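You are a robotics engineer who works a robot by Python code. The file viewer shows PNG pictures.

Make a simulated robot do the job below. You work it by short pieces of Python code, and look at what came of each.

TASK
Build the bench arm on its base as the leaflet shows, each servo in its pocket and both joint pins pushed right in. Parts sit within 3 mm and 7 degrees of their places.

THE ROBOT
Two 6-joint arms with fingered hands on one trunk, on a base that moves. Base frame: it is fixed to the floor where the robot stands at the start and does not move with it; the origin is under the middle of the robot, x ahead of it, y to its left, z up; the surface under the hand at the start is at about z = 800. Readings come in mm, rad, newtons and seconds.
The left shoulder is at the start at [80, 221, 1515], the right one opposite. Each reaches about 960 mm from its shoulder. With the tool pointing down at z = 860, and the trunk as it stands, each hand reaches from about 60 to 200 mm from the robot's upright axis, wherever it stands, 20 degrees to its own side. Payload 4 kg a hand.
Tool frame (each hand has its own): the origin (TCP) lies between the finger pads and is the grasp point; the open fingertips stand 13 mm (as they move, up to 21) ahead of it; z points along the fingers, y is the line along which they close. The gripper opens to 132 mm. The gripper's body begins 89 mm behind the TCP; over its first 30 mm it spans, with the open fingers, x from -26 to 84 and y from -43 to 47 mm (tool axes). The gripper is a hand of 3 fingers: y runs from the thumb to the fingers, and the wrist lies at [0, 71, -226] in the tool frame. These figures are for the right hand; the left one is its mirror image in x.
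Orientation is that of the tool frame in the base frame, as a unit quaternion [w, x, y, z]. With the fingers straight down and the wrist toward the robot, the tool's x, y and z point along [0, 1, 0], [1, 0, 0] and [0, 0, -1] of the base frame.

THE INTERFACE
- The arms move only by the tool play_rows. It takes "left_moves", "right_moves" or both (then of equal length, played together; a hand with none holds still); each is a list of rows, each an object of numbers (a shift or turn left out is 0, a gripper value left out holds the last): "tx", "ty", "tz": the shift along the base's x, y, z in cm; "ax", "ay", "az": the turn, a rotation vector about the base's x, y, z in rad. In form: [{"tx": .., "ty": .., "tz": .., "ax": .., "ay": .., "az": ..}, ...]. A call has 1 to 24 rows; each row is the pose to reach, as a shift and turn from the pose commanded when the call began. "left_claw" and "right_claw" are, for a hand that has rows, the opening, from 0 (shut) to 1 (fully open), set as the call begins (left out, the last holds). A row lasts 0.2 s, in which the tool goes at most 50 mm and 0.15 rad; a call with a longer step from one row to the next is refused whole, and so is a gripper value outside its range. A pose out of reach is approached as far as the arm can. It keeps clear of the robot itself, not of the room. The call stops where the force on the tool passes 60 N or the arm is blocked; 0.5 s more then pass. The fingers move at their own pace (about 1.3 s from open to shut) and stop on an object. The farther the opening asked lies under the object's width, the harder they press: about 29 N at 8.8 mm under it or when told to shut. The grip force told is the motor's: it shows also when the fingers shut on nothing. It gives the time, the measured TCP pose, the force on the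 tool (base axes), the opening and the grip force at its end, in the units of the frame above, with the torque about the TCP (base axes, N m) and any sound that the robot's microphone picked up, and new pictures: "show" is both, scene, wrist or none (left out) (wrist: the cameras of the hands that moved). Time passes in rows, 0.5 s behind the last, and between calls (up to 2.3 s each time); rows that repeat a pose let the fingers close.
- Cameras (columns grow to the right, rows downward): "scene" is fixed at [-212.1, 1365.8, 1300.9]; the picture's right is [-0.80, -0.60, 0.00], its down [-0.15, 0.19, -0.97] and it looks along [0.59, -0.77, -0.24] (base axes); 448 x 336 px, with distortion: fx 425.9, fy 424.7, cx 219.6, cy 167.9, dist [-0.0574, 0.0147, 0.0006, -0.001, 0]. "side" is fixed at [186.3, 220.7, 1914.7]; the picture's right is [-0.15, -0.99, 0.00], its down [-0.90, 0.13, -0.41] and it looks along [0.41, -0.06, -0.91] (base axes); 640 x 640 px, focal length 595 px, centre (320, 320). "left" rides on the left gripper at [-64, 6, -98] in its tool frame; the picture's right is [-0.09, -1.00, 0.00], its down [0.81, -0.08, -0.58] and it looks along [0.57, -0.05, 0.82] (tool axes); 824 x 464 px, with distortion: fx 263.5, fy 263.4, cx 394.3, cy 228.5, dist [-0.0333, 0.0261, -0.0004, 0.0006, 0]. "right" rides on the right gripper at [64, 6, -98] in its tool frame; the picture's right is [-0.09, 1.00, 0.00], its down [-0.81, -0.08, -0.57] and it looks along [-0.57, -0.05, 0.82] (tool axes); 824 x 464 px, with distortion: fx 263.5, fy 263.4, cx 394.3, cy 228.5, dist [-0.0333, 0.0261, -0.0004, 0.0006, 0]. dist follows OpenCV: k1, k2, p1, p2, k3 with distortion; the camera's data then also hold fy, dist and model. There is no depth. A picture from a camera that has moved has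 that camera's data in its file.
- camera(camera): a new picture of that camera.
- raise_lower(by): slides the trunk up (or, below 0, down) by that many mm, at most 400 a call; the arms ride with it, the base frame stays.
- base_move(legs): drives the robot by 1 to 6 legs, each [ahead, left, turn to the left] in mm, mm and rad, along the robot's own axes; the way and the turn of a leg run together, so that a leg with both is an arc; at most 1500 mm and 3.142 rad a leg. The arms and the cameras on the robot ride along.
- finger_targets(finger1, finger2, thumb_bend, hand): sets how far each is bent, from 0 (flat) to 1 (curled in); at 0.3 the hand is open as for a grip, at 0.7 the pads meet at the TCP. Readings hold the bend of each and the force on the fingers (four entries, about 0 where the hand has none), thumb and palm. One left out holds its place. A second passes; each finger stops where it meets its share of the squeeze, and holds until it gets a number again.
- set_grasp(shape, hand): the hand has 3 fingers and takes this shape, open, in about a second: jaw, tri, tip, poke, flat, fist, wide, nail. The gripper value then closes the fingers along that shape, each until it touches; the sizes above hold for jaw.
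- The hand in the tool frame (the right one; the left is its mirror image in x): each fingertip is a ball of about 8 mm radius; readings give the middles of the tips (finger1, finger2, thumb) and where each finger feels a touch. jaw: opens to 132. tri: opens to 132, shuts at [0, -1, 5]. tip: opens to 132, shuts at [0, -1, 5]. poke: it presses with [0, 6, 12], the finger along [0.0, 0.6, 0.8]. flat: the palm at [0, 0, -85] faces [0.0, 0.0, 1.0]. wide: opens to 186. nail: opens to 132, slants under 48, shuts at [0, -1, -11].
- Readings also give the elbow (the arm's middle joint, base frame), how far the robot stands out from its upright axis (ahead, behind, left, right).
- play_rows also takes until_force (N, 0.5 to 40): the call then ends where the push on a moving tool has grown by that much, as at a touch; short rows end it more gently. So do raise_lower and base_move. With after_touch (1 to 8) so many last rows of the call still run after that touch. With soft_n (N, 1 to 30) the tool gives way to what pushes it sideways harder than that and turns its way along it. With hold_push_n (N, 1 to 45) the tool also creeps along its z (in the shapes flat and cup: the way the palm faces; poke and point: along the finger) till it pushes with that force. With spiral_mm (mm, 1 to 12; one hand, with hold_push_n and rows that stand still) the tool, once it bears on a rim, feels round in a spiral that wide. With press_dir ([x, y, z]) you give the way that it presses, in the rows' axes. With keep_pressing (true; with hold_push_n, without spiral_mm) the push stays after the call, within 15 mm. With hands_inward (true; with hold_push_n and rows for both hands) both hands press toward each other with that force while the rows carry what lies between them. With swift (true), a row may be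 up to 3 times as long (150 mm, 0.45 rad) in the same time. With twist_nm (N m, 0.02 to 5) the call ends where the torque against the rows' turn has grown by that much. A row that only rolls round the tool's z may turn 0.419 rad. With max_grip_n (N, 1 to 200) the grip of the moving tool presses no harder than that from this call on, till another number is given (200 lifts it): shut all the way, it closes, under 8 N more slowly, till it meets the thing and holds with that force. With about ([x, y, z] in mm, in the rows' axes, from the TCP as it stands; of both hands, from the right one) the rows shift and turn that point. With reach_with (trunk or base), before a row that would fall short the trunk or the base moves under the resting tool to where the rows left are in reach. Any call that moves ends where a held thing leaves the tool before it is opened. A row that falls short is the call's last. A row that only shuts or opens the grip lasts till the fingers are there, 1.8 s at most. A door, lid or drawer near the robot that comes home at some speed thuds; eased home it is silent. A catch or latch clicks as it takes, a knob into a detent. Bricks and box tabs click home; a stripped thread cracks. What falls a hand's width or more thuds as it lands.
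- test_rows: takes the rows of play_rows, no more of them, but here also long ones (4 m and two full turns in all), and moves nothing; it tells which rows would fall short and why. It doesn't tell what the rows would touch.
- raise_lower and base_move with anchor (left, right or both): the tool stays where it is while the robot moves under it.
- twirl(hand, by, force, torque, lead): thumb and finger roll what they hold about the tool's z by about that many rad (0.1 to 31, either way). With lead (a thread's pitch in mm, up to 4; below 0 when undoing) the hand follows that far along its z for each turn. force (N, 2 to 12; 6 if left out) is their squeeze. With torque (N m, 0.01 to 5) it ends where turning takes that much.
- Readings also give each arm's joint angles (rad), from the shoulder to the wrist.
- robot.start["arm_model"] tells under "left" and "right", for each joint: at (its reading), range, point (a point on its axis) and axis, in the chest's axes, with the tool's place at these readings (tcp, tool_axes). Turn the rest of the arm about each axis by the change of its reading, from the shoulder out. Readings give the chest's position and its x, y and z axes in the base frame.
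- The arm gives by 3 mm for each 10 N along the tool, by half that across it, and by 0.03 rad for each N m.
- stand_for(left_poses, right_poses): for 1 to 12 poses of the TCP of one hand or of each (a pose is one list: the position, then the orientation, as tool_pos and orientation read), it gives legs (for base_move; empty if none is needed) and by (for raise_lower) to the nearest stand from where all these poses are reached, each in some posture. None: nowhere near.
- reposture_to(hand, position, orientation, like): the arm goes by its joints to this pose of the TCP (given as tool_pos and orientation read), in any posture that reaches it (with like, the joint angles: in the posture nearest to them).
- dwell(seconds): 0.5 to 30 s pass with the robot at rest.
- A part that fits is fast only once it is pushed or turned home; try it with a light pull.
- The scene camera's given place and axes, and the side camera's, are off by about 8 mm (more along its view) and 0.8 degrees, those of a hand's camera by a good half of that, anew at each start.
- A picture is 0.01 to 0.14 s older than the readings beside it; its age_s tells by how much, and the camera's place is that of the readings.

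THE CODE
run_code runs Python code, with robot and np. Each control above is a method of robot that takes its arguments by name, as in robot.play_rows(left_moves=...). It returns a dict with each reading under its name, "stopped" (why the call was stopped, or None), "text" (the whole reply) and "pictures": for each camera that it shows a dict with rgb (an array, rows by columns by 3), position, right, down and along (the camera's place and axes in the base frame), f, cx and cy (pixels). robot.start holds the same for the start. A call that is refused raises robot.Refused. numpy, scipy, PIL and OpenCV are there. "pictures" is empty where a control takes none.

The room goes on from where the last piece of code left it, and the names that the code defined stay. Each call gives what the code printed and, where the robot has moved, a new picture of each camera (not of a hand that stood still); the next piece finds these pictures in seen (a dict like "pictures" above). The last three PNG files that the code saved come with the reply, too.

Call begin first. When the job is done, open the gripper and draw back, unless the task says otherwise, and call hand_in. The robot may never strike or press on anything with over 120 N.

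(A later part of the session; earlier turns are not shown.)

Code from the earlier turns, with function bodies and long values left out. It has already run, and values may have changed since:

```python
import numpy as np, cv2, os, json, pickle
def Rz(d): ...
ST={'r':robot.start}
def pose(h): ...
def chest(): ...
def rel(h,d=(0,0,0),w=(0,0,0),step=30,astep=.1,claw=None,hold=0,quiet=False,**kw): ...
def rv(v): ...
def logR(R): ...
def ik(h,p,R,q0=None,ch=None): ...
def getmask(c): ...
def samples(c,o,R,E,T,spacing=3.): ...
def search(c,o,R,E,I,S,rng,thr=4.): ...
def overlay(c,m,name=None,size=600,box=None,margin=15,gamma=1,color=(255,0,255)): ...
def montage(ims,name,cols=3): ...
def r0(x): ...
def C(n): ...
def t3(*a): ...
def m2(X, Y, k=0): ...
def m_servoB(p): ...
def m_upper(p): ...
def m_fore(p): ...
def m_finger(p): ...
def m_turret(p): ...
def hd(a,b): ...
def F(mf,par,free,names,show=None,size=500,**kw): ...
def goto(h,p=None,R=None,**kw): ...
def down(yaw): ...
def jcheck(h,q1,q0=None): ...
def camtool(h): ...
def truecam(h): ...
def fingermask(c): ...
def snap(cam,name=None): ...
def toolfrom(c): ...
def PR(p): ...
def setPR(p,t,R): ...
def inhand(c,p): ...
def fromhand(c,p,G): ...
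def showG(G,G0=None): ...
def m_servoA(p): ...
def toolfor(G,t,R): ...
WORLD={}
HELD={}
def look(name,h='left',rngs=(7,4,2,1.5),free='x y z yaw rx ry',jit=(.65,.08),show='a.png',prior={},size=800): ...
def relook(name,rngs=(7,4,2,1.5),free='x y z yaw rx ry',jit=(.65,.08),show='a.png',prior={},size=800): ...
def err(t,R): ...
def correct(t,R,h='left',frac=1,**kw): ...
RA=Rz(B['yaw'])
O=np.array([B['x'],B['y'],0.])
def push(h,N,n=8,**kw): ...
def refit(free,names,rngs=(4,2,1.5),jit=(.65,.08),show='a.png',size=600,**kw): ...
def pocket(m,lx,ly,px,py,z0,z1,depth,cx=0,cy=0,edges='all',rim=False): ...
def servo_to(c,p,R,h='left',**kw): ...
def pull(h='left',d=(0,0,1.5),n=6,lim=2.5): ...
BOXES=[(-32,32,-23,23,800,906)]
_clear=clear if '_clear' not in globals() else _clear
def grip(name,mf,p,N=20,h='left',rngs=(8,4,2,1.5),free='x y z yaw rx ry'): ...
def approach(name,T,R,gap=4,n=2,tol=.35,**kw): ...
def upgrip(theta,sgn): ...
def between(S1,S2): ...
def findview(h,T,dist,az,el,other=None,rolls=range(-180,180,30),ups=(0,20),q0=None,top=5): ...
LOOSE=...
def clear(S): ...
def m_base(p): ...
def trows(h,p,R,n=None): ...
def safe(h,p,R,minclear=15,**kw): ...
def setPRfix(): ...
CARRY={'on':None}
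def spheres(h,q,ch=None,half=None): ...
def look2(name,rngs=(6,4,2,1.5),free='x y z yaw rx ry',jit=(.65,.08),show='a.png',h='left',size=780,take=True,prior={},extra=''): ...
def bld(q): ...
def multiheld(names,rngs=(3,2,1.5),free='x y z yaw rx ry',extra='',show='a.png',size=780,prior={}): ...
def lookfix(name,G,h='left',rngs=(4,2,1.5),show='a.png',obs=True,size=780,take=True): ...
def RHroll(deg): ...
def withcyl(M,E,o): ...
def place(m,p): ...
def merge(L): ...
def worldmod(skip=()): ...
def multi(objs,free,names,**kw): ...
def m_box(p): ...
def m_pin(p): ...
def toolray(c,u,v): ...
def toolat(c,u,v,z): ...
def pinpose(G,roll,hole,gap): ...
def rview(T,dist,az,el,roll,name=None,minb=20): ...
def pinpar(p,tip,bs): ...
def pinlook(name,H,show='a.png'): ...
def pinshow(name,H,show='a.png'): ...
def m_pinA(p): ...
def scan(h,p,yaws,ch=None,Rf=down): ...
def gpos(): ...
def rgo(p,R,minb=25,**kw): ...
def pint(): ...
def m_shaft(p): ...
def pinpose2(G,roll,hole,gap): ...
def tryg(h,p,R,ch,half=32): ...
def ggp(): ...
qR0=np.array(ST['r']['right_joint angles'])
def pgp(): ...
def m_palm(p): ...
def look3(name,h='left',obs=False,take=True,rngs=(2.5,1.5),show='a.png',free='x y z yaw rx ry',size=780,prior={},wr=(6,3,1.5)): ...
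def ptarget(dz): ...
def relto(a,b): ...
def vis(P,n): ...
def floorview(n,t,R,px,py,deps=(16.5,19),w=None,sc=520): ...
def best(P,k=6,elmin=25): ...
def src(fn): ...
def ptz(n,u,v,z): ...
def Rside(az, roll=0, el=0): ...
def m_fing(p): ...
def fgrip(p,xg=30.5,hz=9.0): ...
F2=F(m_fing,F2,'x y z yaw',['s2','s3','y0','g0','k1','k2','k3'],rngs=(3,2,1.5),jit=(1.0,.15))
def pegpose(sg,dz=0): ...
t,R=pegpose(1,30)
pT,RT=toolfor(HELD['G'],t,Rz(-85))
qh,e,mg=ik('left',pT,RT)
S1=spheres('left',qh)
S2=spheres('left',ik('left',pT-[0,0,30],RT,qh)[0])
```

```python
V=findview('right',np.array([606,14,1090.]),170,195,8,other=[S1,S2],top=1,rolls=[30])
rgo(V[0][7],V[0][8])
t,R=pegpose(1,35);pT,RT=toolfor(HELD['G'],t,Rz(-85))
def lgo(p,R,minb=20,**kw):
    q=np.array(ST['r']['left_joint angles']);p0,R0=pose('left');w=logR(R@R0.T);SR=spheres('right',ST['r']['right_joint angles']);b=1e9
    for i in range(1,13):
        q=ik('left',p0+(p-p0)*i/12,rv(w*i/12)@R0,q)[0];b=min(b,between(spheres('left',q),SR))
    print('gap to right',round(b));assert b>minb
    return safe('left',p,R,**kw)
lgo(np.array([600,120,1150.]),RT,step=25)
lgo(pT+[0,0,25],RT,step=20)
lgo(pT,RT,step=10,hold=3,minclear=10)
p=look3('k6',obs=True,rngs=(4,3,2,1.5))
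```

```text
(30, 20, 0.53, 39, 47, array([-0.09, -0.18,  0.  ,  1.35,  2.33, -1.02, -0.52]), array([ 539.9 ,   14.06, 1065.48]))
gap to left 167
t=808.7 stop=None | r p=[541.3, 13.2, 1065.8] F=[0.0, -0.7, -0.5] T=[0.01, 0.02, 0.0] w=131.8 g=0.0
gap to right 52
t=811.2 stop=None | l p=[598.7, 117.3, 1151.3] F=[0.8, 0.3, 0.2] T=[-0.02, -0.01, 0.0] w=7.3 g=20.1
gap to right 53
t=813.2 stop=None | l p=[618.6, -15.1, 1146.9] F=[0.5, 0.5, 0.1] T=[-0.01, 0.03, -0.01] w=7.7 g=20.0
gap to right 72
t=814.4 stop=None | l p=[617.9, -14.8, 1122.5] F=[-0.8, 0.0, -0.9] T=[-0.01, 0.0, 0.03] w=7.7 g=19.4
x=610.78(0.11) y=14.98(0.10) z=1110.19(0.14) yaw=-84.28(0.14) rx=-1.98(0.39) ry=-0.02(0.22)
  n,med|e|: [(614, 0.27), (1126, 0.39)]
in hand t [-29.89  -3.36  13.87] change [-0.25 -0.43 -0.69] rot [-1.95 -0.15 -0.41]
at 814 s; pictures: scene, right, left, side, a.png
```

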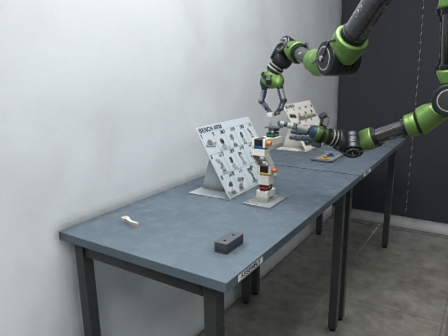

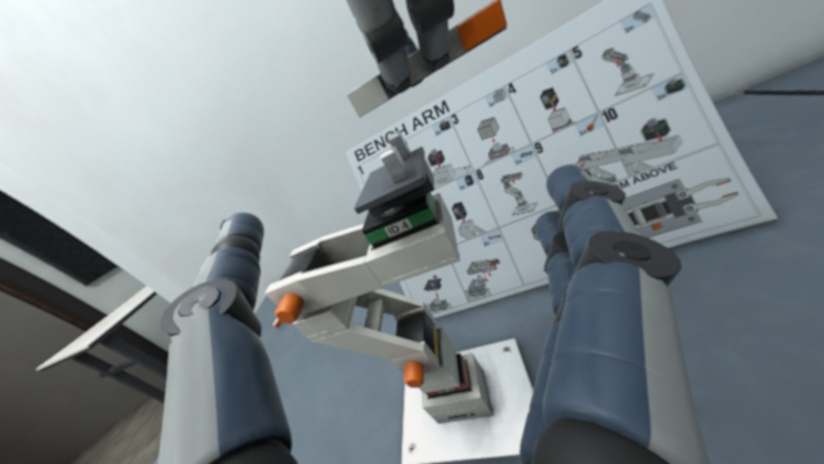

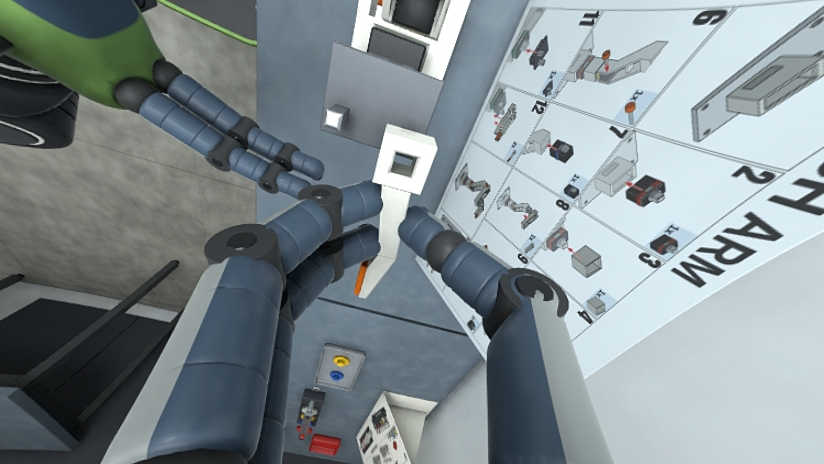

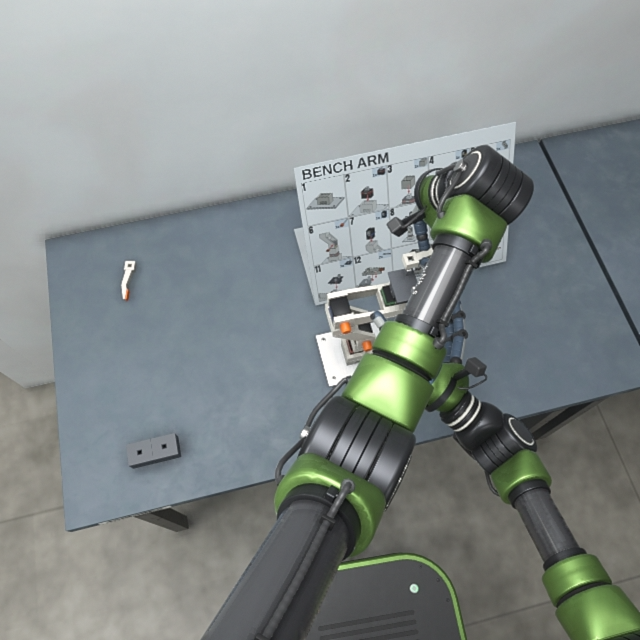

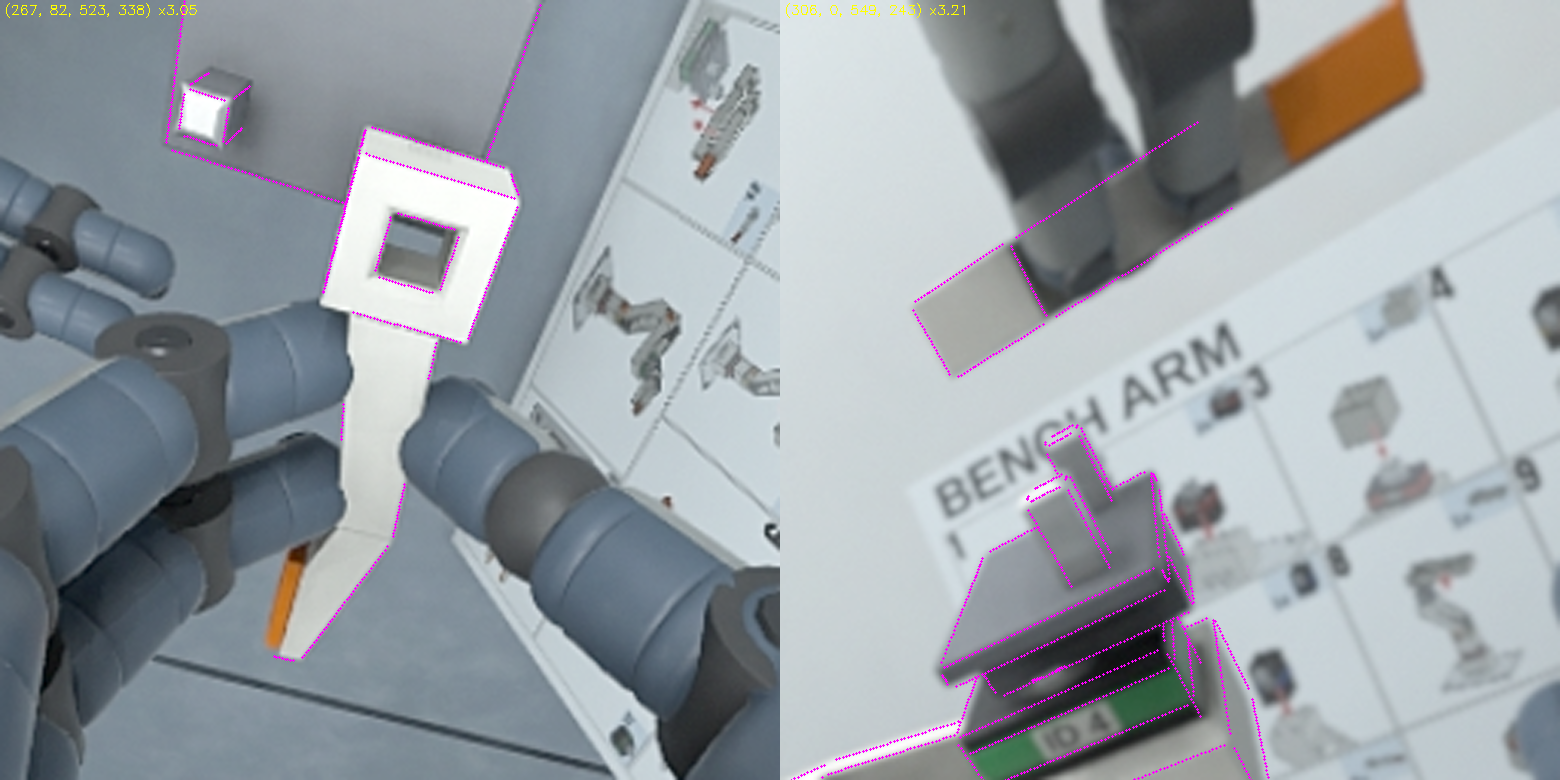

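```python
refit({'PA':'x y z yaw rx ry pgx pgy'},['k0','k0o','k6','k6o'],rngs=(3,2,1.5),show=None)
p=look3('k6',obs=True,take=False,rngs=(2,1.5),show=None)
t,R=pegpose(1,20.5);print(t);print(err(t,R))
correct(t,R,hold=3)
p=look3('k7',obs=True,rngs=(3,2,1.5));print(err(t,R))
```

```text
PA.x=592.92(0.10) PA.y=21.85(0.09) PA.z=1058.48(0.07) PA.yaw=-84.88(0.15) PA.rx=0.43(0.14) PA.ry=0.92(0.19) PA.pgx=9.04(0.14) PA.pgy=18.08(0.11)
  n,med|e|: [(751, 0.23), (1235, 0.27), (461, 0.39), (1081, 0.39)]
x=610.68(0.11) y=14.98(0.10) z=1110.29(0.14) yaw=-84.33(0.14) rx=-1.98(0.39) ry=-0.02(0.22)
  n,med|e|: [(613, 0.29), (1130, 0.39)]
in hand t [-29.89  -3.36  13.87] change [-0.  0. -0.] rot [-0.   -0.01 -0.  ]
[ 611.51   13.84 1095.08]
  to target: world [  0.83  -1.14 -15.21] assembly XYZ [  1.2    0.72 -15.21] rot deg (assembly) [ 2.4   0.96 -0.57]
(array([  0.83,  -1.14, -15.21]), array([ 0.02, -0.04, -0.01]))
  to target: world [  0.83  -1.14 -15.21] assembly XYZ [  1.2    0.72 -15.21] rot deg (assembly) [ 2.4   0.96 -0.57]
t=815.7 stop=None | l p=[616.5, -15.6, 1106.9] F=[0.2, -0.2, 0.5] T=[0.02, 0.0, 0.02] w=7.7 g=20.1
x=611.40(0.11) y=13.25(0.08) z=1094.78(0.13) yaw=-84.83(0.12) rx=-0.36(0.44) ry=1.13(0.13)
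  n,med|e|: [(601, 0.29), (1176, 0.4)]
in hand t [-29.98  -3.24  13.8 ] change [-0.09  0.12 -0.07] rot [-0.67 -0.65 -0.18]
  to target: world [0.11 0.6  0.3 ] assembly XYZ [-0.58  0.16  0.3 ] rot deg (assembly) [ 0.79 -0.2  -0.06]
(array([0.11, 0.6 , 0.3 ]), array([-0.  , -0.01, -0.  ]))
at 816 s; pictures: scene, left, side, a.png
```

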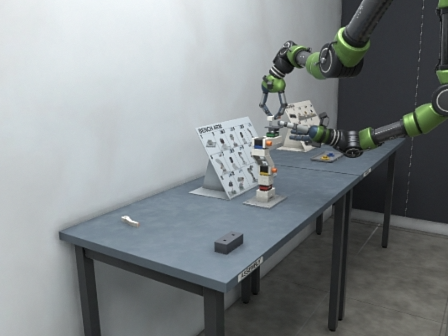

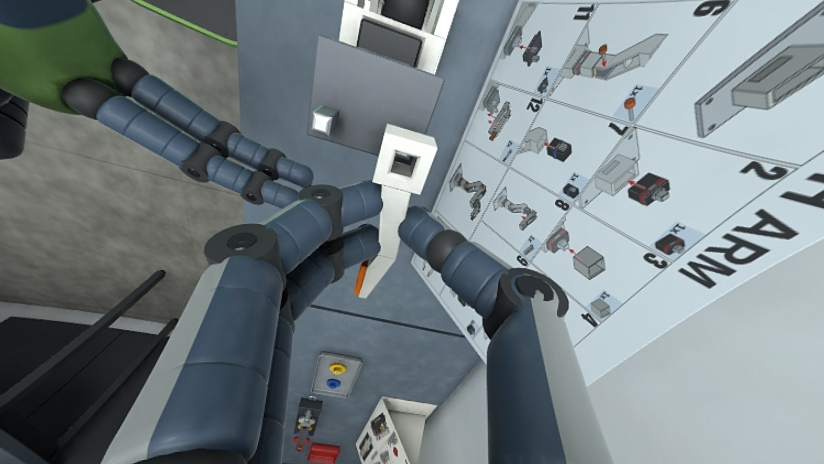

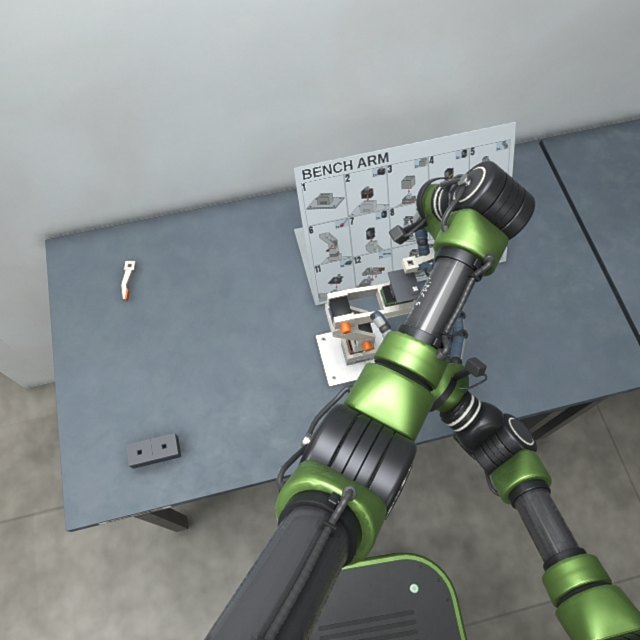

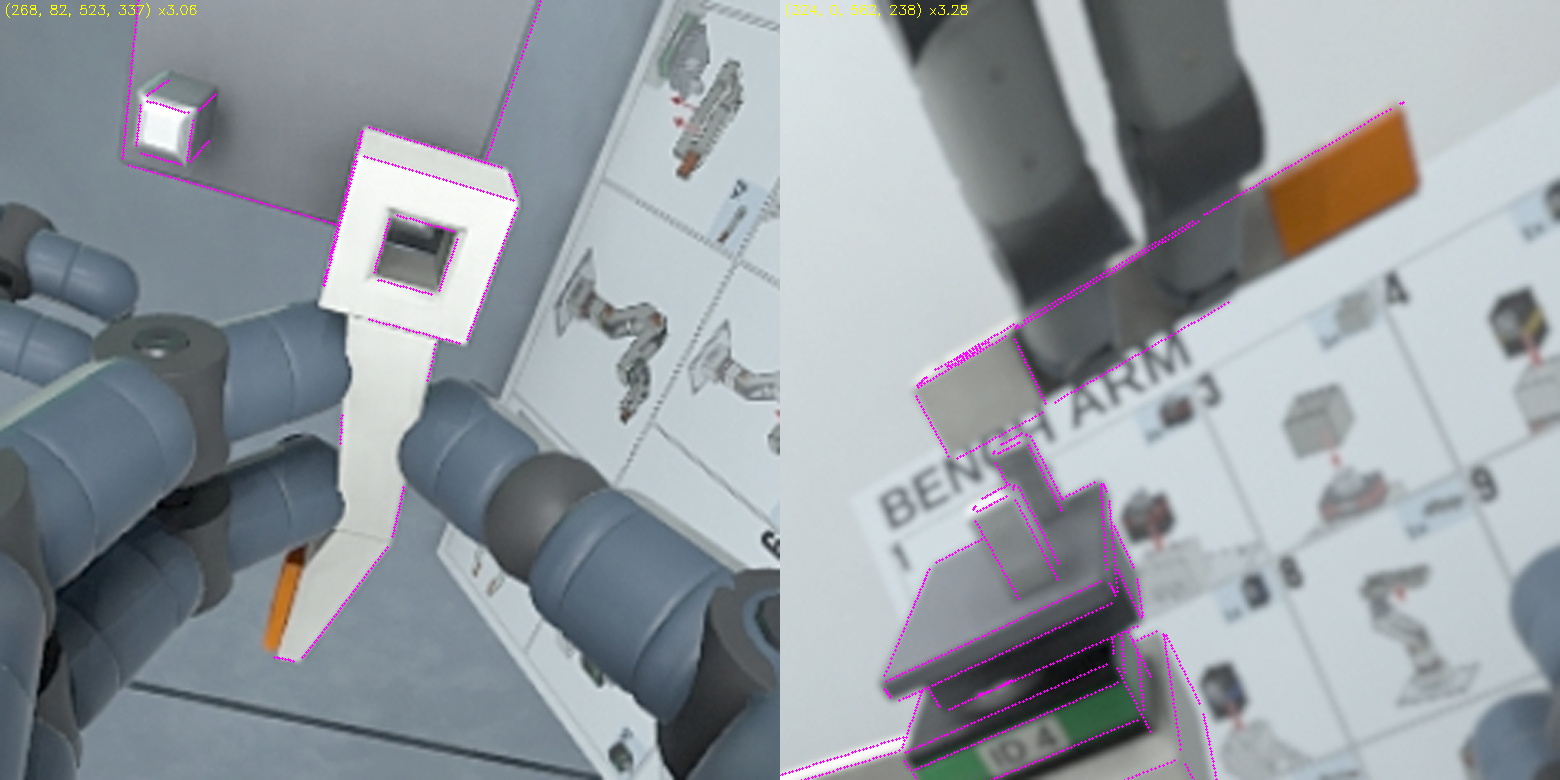

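```python
r=rel('left',(0.1,0.4,-12),step=.8,until_force=3,hold=2);print(r.get('heard'))
p=look3('k8',obs=True,rngs=(3,2,1.5));t,R=pegpose(1,0);e=err(t,R)
```

```text
t=819.5 stop=None | l p=[617.1, -14.8, 1095.2] F=[0.8, 0.0, -0.4] T=[0.0, -0.02, -0.01] w=7.8 g=19.8
None
x=611.67(0.10) y=14.49(0.09) z=1083.08(0.14) yaw=-84.75(0.13) rx=0.30(0.38) ry=1.44(0.16)
  n,med|e|: [(608, 0.33), (1164, 0.42)]
in hand t [-30.11  -3.42  13.57] change [-0.13 -0.18 -0.22] rot [ 0.78 -0.24 -0.12]
  to target: world [-0.03 -0.3  -8.49] assembly XYZ [ 0.3  -0.06 -8.49] rot deg (assembly) [ 0.14 -0.52 -0.13]
at 820 s; pictures: scene, left, side, a.png
```

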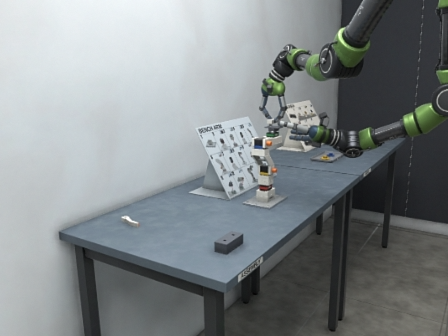

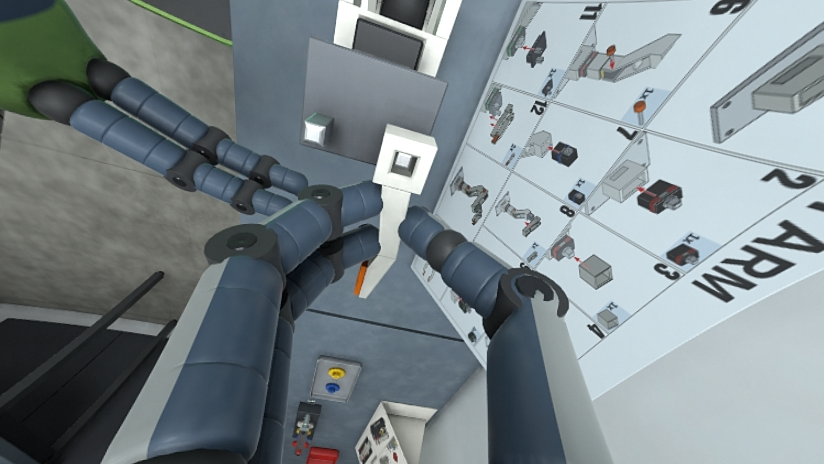

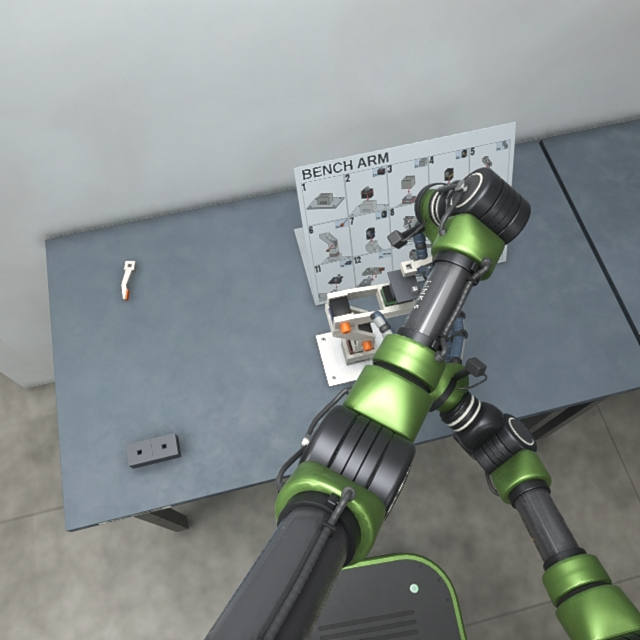

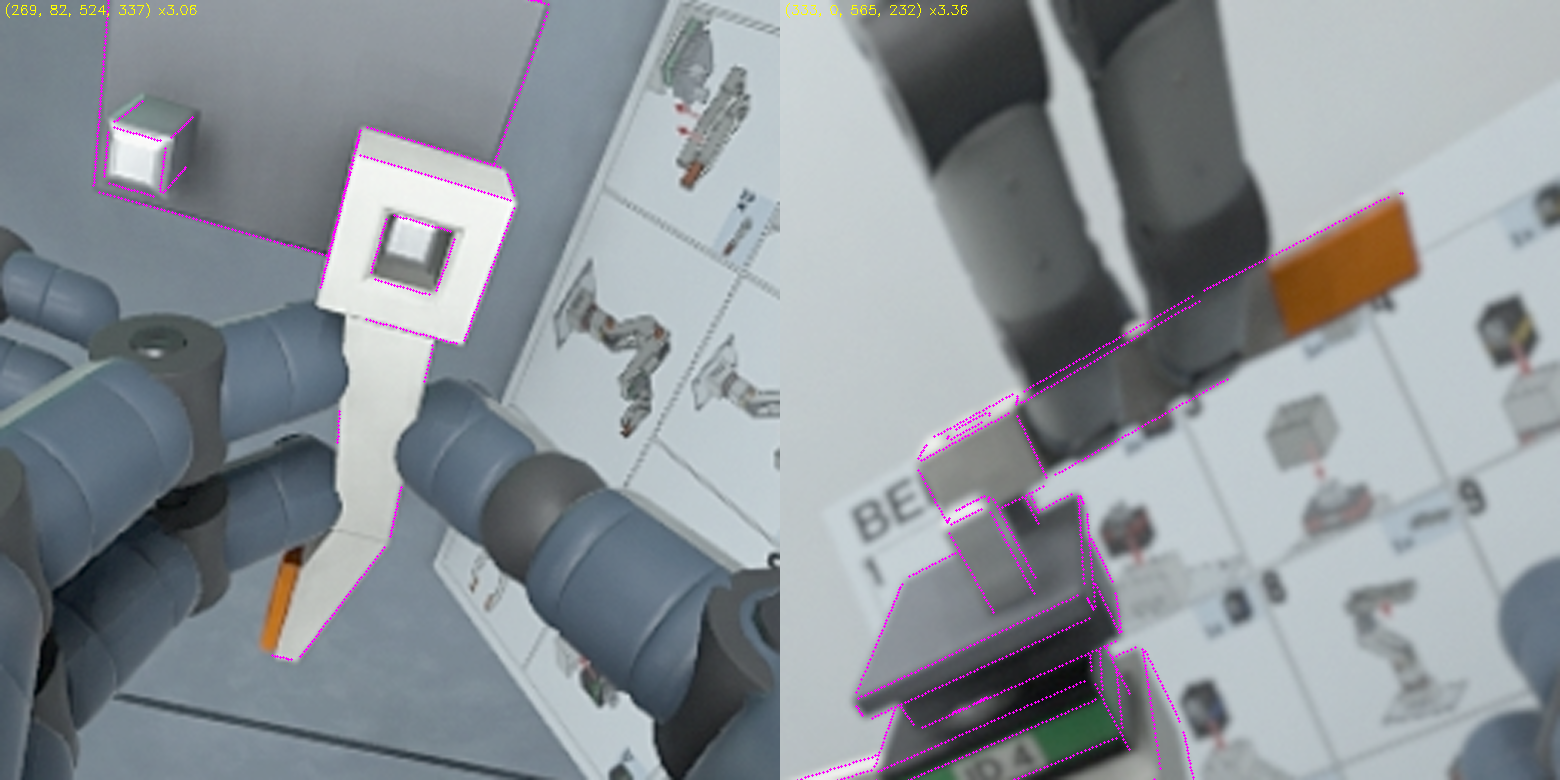

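```python
r=rel('left',(0,-0.3,-11),step=.6,until_force=3,hold=2);print(r.get('heard'))
p=look3('k9',obs=True,rngs=(3,2,1.5));t,R=pegpose(1,0);e=err(t,R)
r=rel('left',hold=4);print(r['left_mean force'],r['left_finger forces'])
```

```text
t=823.9 stop=None | l p=[618.0, -14.7, 1085.9] F=[0.8, -0.2, 1.5] T=[0.01, 0.01, 0.0] w=7.5 g=20.2
None
x=611.65(0.13) y=14.30(0.10) z=1074.08(0.15) yaw=-84.86(0.14) rx=0.22(0.55) ry=2.75(0.18)
  n,med|e|: [(601, 0.54), (1122, 0.43)]
in hand t [-30.38  -3.53  12.62] change [-0.27 -0.11 -0.96] rot [-0.01 -1.26 -0.02]
  to target: world [-0.02 -0.12  0.51] assembly XYZ [ 0.11 -0.03  0.51] rot deg (assembly) [ 0.22 -1.84 -0.02]
t=825.0 stop=None | l p=[618.0, -14.5, 1085.8] F=[-0.5, -0.5, 0.4] T=[0.05, 0.04, 0.0] w=7.5 g=19.7
[-0.02, -0.8, 1.15] [9.9, 9.0, 0.0, 0.0, 18.8, 0.0]
at 825 s; pictures: scene, left, side, a.png
```

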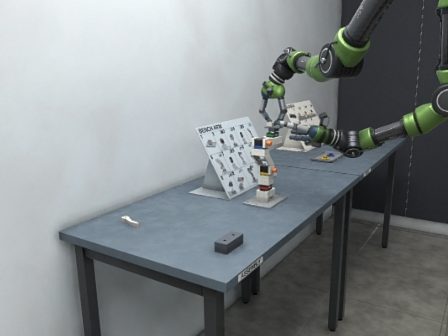

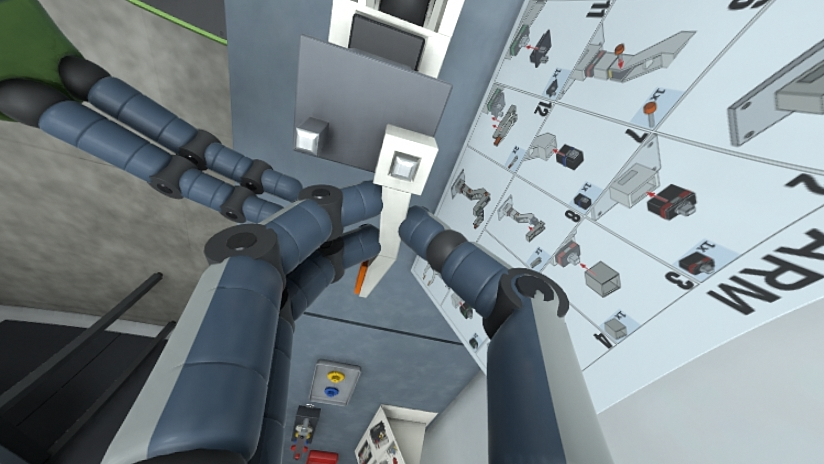

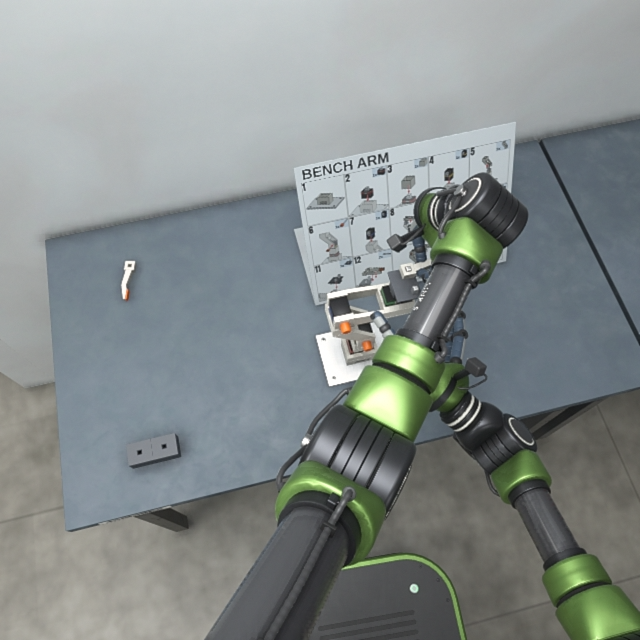

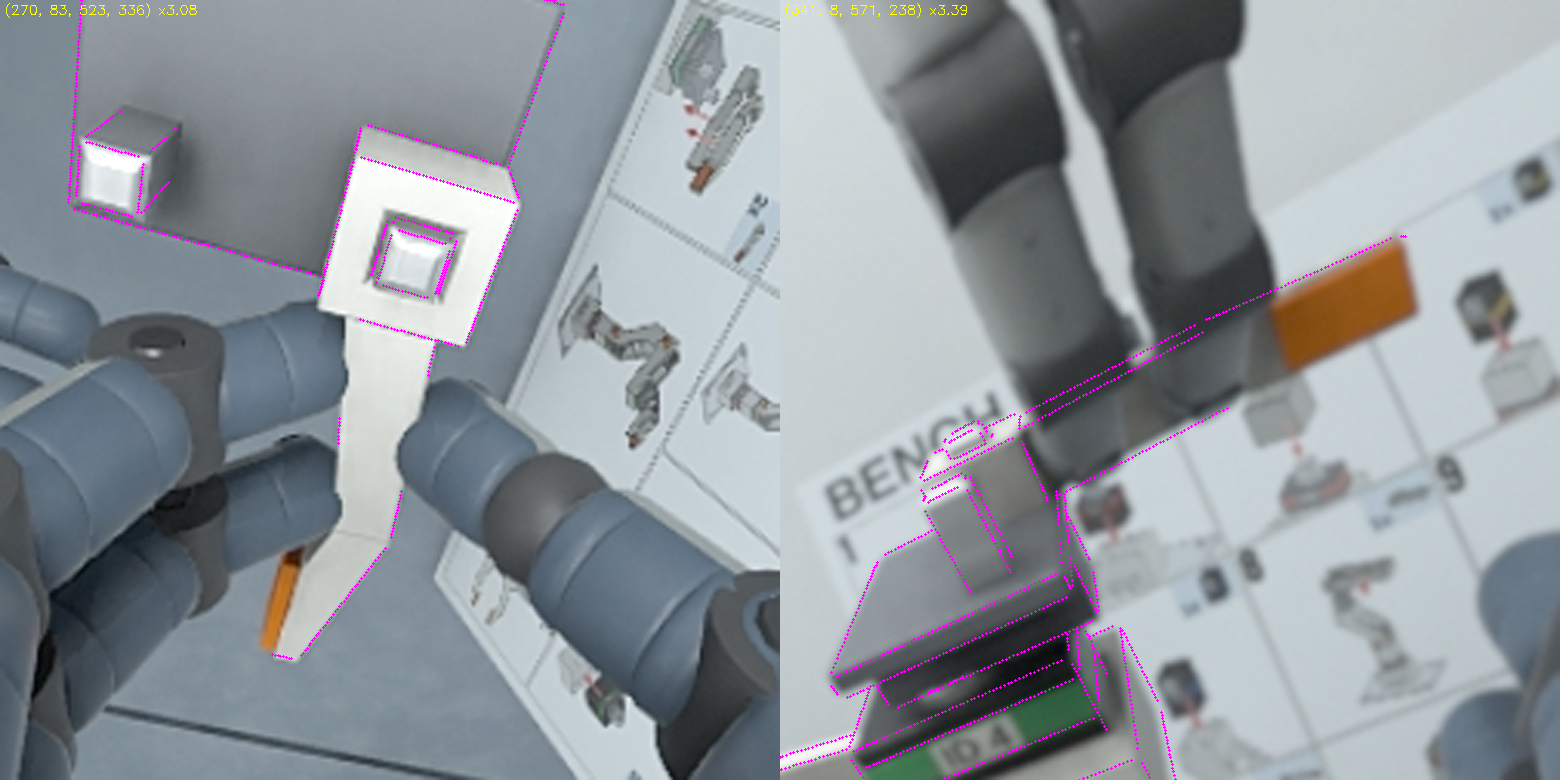

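```python
rel('left',(0,0,.7),hold=1)
r=rel('left',claw=.2,hold=5);print(r.get('heard'),r['left_fingertips'])
CARRY['on']=None
r=rel('left',(0,0,30),step=5,hold=2,until_force=4)
snap('left','k10');snap('right','k10o')
q=dict(HELD['p']);WORLD['F2']=(m_fing,q)
refit({'F2':'x y z yaw rx ry','PA':'x y z yaw rx ry'},['k10','k10o'],rngs=(4,2,1.5),size=780)
relto('F2','PA');relto('PA','GR')
```

```text
t=825.5 stop=None | l p=[618.0, -14.5, 1085.8] F=[0.0, -0.3, 0.5] T=[0.02, 0.01, 0.01] w=7.5 g=19.9
t=827.7 stop=None | l p=[618.1, -14.4, 1085.4] F=[1.3, 1.0, -0.7] T=[-0.02, 0.03, 0.0] w=26.3 g=0.0
None [[-12.6, 20.8, 5.1], [11.8, 20.4, 5.0], [-0.4, -22.6, 3.6]]
t=829.5 stop=None | l p=[617.8, -14.5, 1116.4] F=[-0.3, 0.3, 0.4] T=[-0.03, -0.01, 0.0] w=26.3 g=0.1
F2.x=612.31(0.18) F2.y=14.15(0.13) F2.z=1074.93(0.16) F2.yaw=-85.17(0.15) F2.rx=1.99(0.66) F2.ry=4.15(0.25) PA.x=593.35(0.13) PA.y=21.48(0.11) PA.z=1058.49(0.13) PA.yaw=-84.97(0.17) PA.rx=0.14(0.22) PA.ry=0.92(0.30)
  n,med|e|: [(608, 0.29), (1155, 0.42)]
F2 in PA [ 8.69 18.29 16.53] [ 1.85  3.22 -0.26]
PA in GR [ 9.65  0.76 38.5 ] [0.14 0.32 0.26]
at 830 s; pictures: scene, left, side, a.png
```

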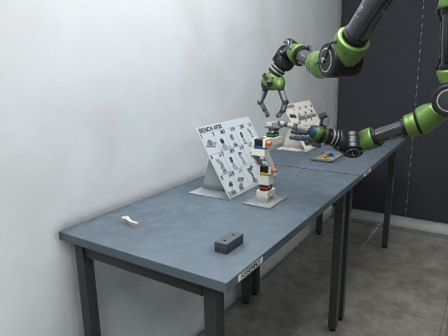

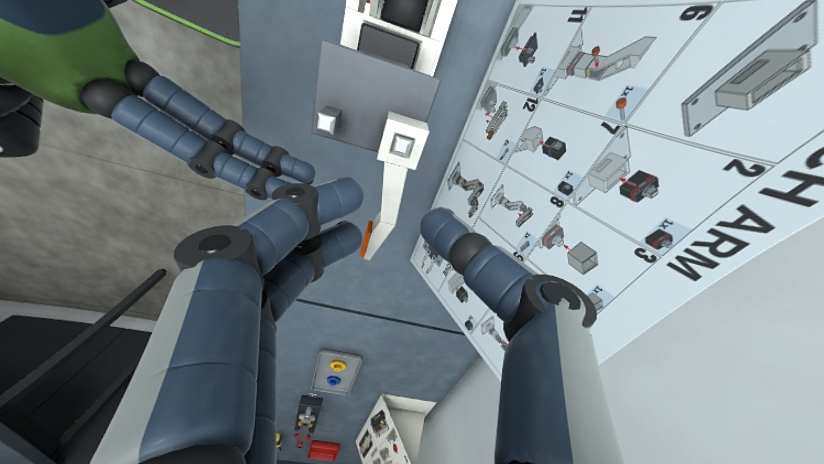

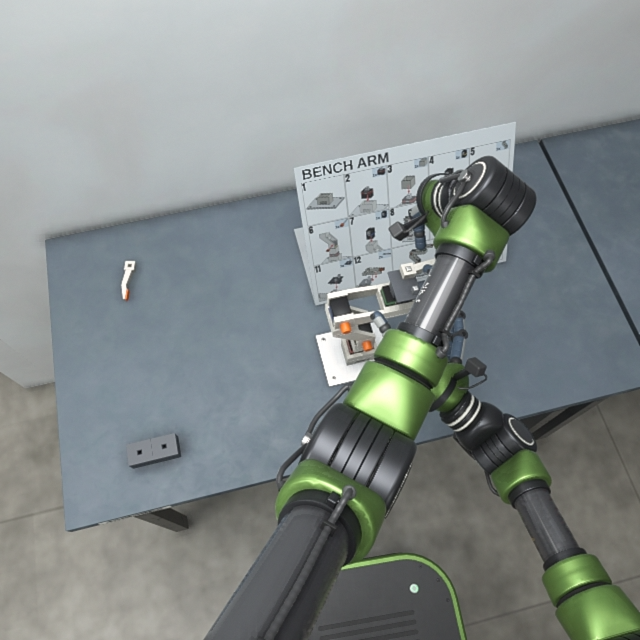

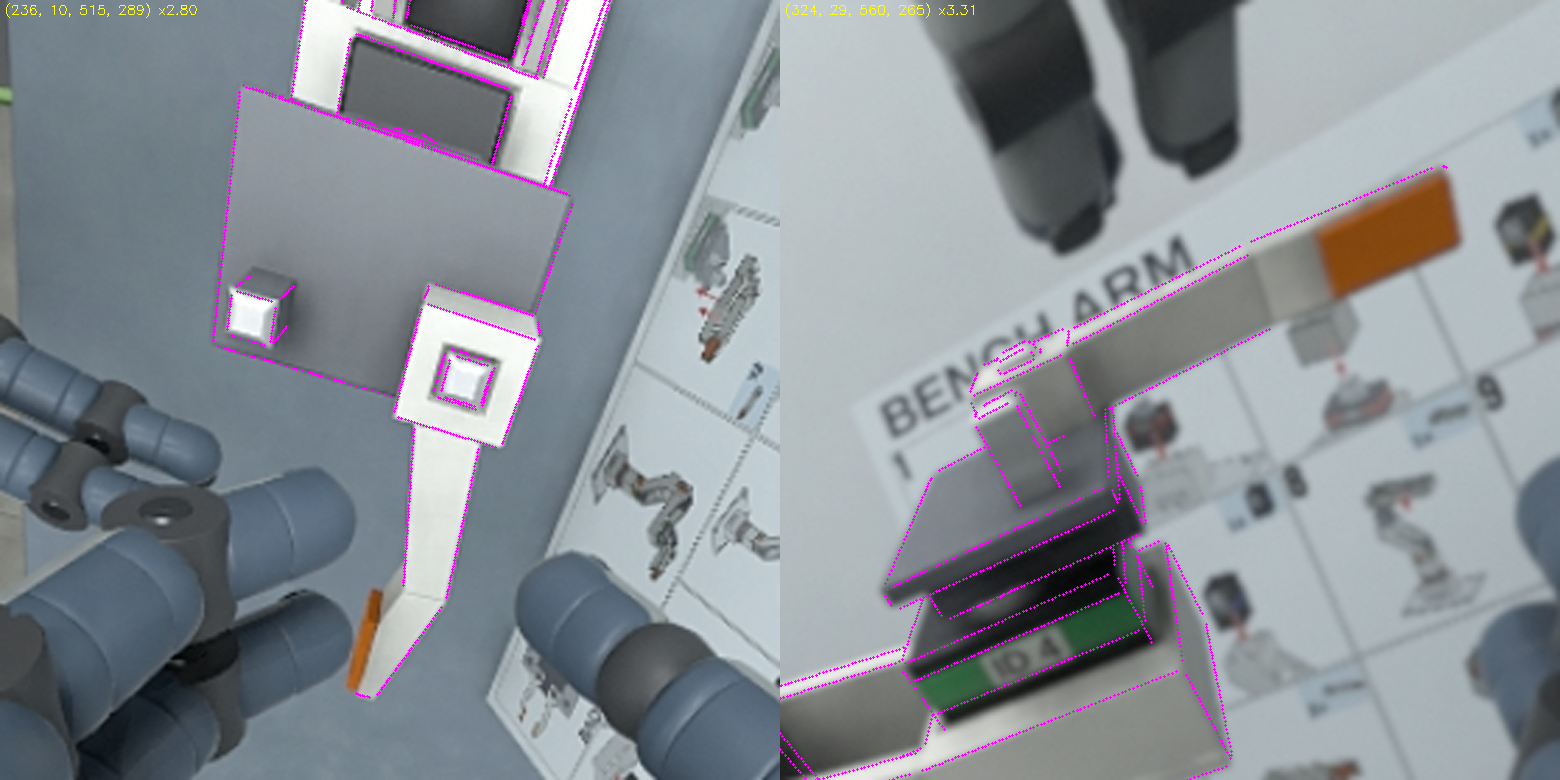

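```python
BOXES.append((56,150,4,32,1066,1093))
print(RA.T@(np.array([612.3,14.15,1075])-O))
rel('left',(0,0,30),step=10)
lgo(np.array([590,150,1150.]),down(200),step=25)
lgo(np.array([540,370,1100.]),down(215),step=30)
F1=dict(F2);F1.update(x=853.7,y=524.3,z=800.5,yaw=169.1,sg=-1,rx=0,ry=0)
sh=[];F1=F(m_fing,F1,'x y z yaw',['s12','s13','s16','r3','r2','q0','q4'],show=sh,size=450,rngs=(6,3,2,1.5),jit=(1.5,.3))
montage(sh,'a.png',cols=4)
pg,yw=fgrip(F1);print(pg,yw)
cp,cR=chest()
for bx,by in((150,200),(200,200),(250,200),(200,250),(150,250)):
    for cz in(1420,1473,1520):
        print(bx,by,cz,tryg('left',pg,down(yw),(np.array([bx+4,by+1,cz]),cR)))
print(qR0,ST['r']['right_joint angles'])
```

```text
[  68.24   18.48 1075.  ]
t=830.9 stop=None | l p=[617.8, -14.9, 1145.6] F=[0.0, 0.3, -0.7] T=[0.03, -0.01, -0.01] w=26.3 g=0.0
gap to right 46
t=832.9 stop=None | l p=[591.1, 149.2, 1151.2] F=[-1.0, -0.4, 0.8] T=[0.0, 0.0, 0.02] w=26.3 g=0.0
gap to right 74
t=835.9 stop=None | l p=[538.4, 370.1, 1099.4] F=[-0.6, -0.8, -0.2] T=[-0.01, 0.0, 0.0] w=26.3 g=0.0
x=852.89(0.79) y=524.02(0.87) z=800.72(0.86) yaw=169.93(0.18)
  n,med|e|: [(114, 0.09), (98, 0.17), (107, 0.17), (78, 0.18), (58, 0.1), (43, 0.08), (47, 0.13)]
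[823.41 532.46 814.22] 71.1780545141784
150 200 1420 [ 0.28  0.74  0.    0.6   0.55 -1.72  0.93] e=23.5 m=0.29 cl=43 F1
150 200 1473 [ 0.28  0.68  0.    0.6   0.54 -1.64  0.89] e=46.9 m=0.36 cl=60 F1
150 200 1520 [ 0.28  0.82  0.    0.2   0.53 -1.42  0.77] e=79.4 m=0.00 cl=72 F1
200 200 1420 [ 0.31  0.71  0.    0.61  0.56 -1.75  0.91] e=0.0 m=0.25 cl=29 F1
200 200 1473 [ 0.31  0.66  0.    0.58  0.54 -1.64  0.86] e=15.9 m=0.36 cl=39 F1
200 200 1520 [ 0.31  0.59  0.    0.6   0.53 -1.59  0.84] e=38.6 m=0.40 cl=58 F1
250 200 1420 [ 0.34  0.49  0.    0.99  0.57 -1.9   0.98] e=0.0 m=0.10 cl=29 F1
250 200 1473 [ 0.34  0.56  0.    0.71  0.54 -1.72  0.87] e=0.0 m=0.28 cl=29 F1
250 200 1520 [ 0.34  0.91  0.    0.2   0.55 -1.29  0.61] e=6.7 m=0.00 cl=-32 wall
200 250 1420 [ 0.23  0.63  0.    0.74  0.59 -1.76  1.02] e=0.0 m=0.25 cl=29 F1
200 250 1473 [ 0.23  0.81  0.    0.25  0.58 -1.48  0.84] e=4.4 m=0.05 cl=30 F1
200 250 1520 [ 0.22  0.58  0.    0.6   0.56 -1.55  0.9 ] e=30.1 m=0.40 cl=51 F1
150 250 1420 [ 0.21  0.75  0.    0.57  0.58 -1.66  0.98] e=17.3 m=0.34 cl=37 F1
150 250 1473 [ 0.21  0.67  0.    0.6   0.57 -1.6   0.95] e=38.7 m=0.40 cl=54 F1
150 250 1520 [ 0.2   0.62  0.    0.6   0.56 -1.54  0.92] e=62.1 m=0.40 cl=74 F1
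[-0.01 -0.13  0.    1.35  2.06 -1.41  0.09] [-0.077, -0.192, 0.0, 1.356, 2.323, -1.023, -0.504]
at 836 s; pictures: scene, left, side, a.png
```

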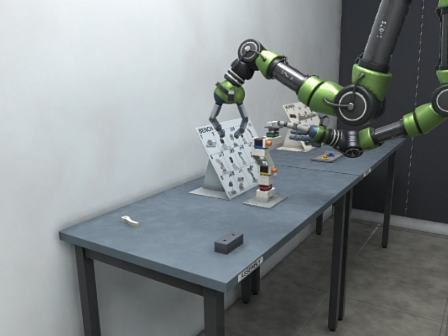

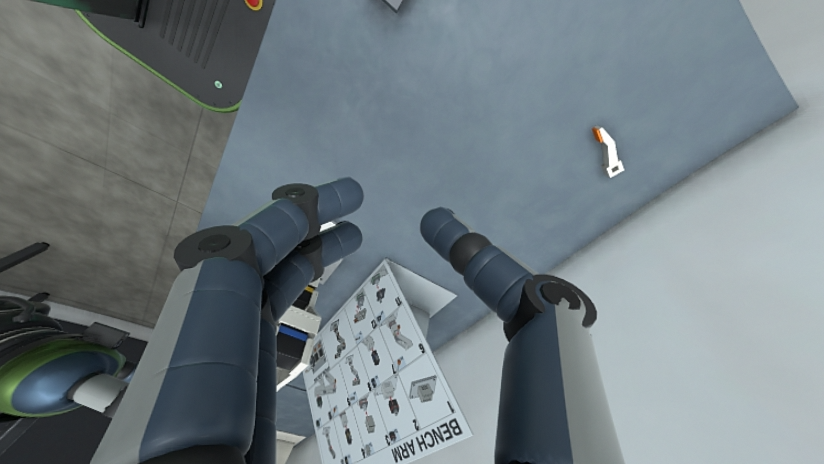

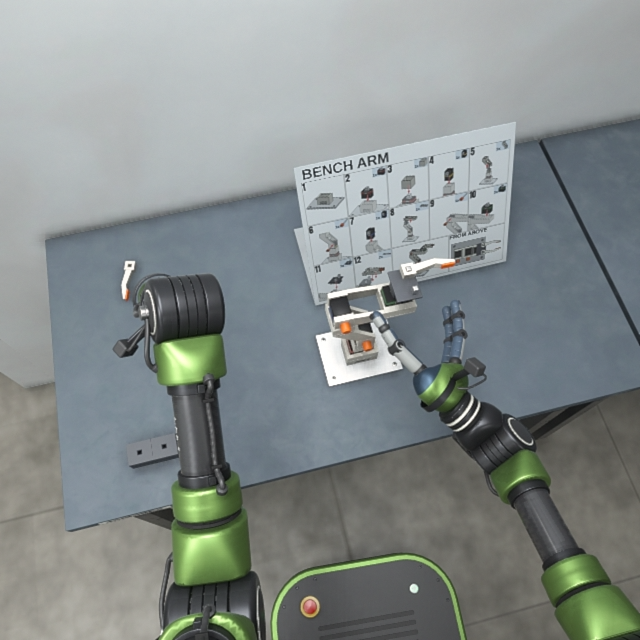

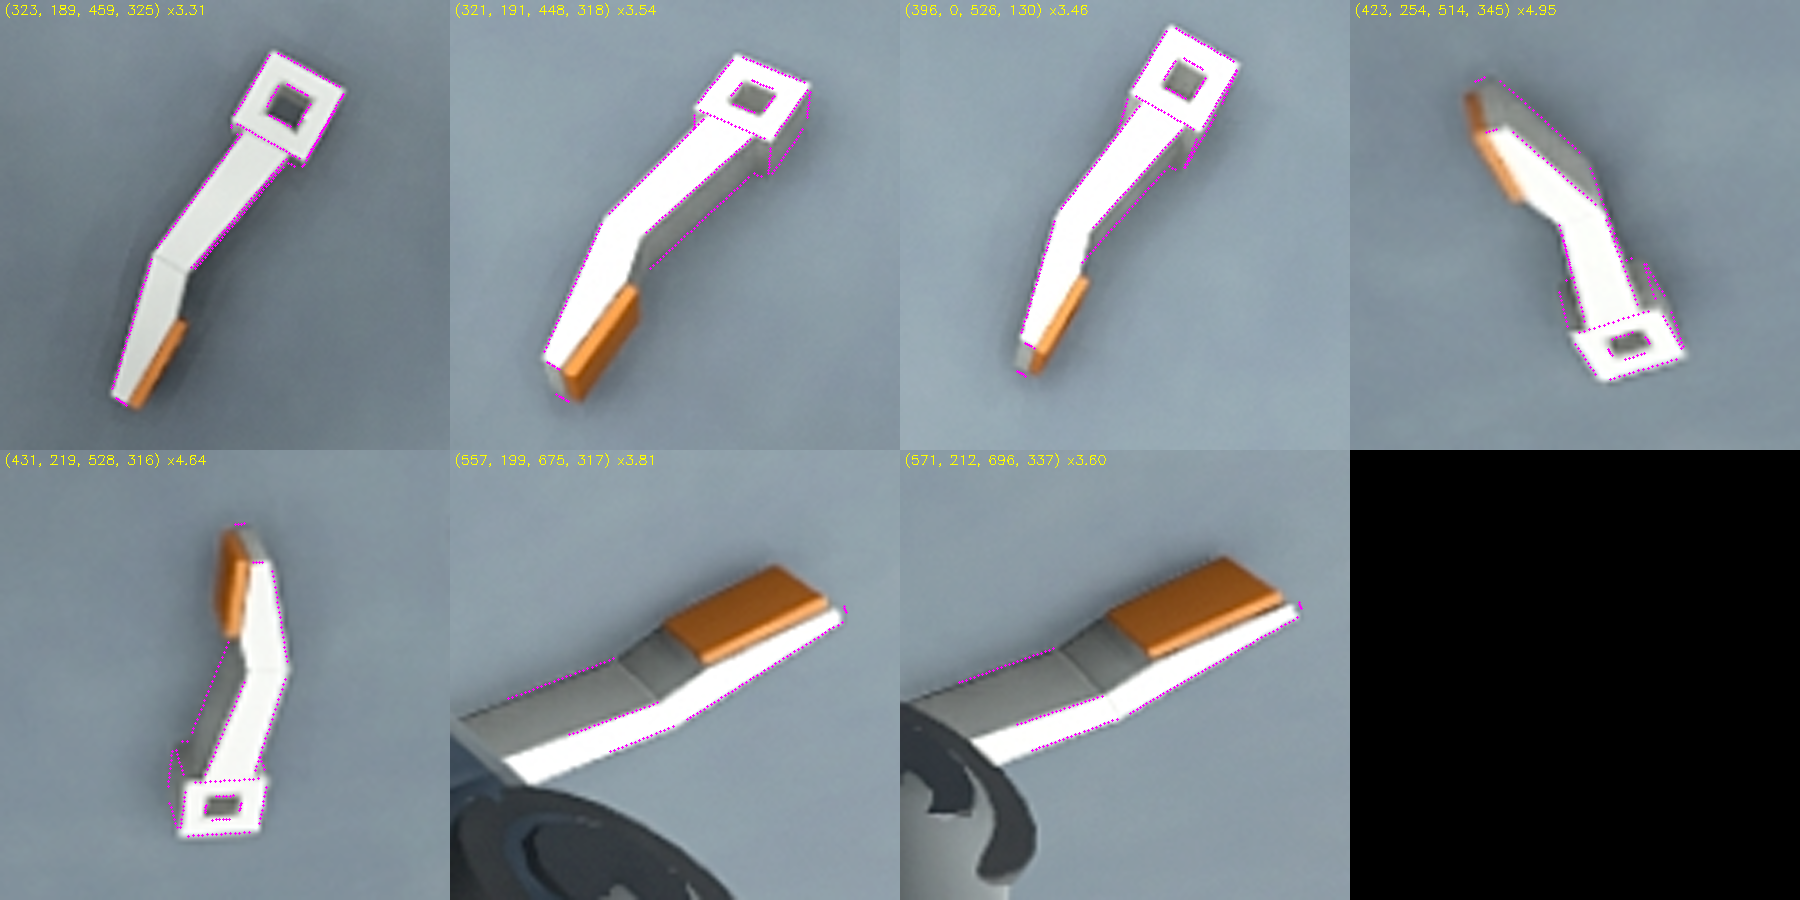

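```python
LOOSE.pop('F1')
ch1=(np.array([256,201,1473.]),cR)
print(tryg('left',pg,down(yw),ch1,half=25),tryg('left',pg+[0,0,40],down(yw),ch1,half=25),tryg('left',pg+[0,0,100],down(yw),ch1,half=25))
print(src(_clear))
safe('right',pose('right')[0]+[-60,-30,10],pose('right')[1],step=20)
q=np.array(ST['r']['right_joint angles']);q1=q.copy();q1[0]=1.6
print(q,jcheck('right',q1))
print([ (np.round(c),r) for c,r in spheres('right',q1,ch1)])
print('now',[ (np.round(c),r) for c,r in spheres('right',q1)][-1])
```

```text
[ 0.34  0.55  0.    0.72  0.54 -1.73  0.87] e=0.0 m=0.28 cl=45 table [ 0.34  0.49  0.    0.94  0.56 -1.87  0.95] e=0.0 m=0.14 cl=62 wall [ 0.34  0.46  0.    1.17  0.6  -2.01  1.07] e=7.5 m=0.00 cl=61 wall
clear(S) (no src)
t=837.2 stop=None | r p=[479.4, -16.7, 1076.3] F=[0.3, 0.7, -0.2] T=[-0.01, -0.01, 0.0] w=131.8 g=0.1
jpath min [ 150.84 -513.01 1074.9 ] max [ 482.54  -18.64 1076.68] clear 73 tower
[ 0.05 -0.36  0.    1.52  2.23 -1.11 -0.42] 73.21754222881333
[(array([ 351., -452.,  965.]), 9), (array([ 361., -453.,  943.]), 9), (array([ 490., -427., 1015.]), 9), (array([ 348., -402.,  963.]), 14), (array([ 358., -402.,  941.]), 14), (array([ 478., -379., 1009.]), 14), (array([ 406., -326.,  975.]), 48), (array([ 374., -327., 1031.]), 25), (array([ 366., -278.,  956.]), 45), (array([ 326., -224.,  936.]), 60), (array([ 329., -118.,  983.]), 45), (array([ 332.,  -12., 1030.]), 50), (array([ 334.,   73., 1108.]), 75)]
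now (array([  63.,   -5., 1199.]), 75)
at 837 s; pictures: scene, right, side
```

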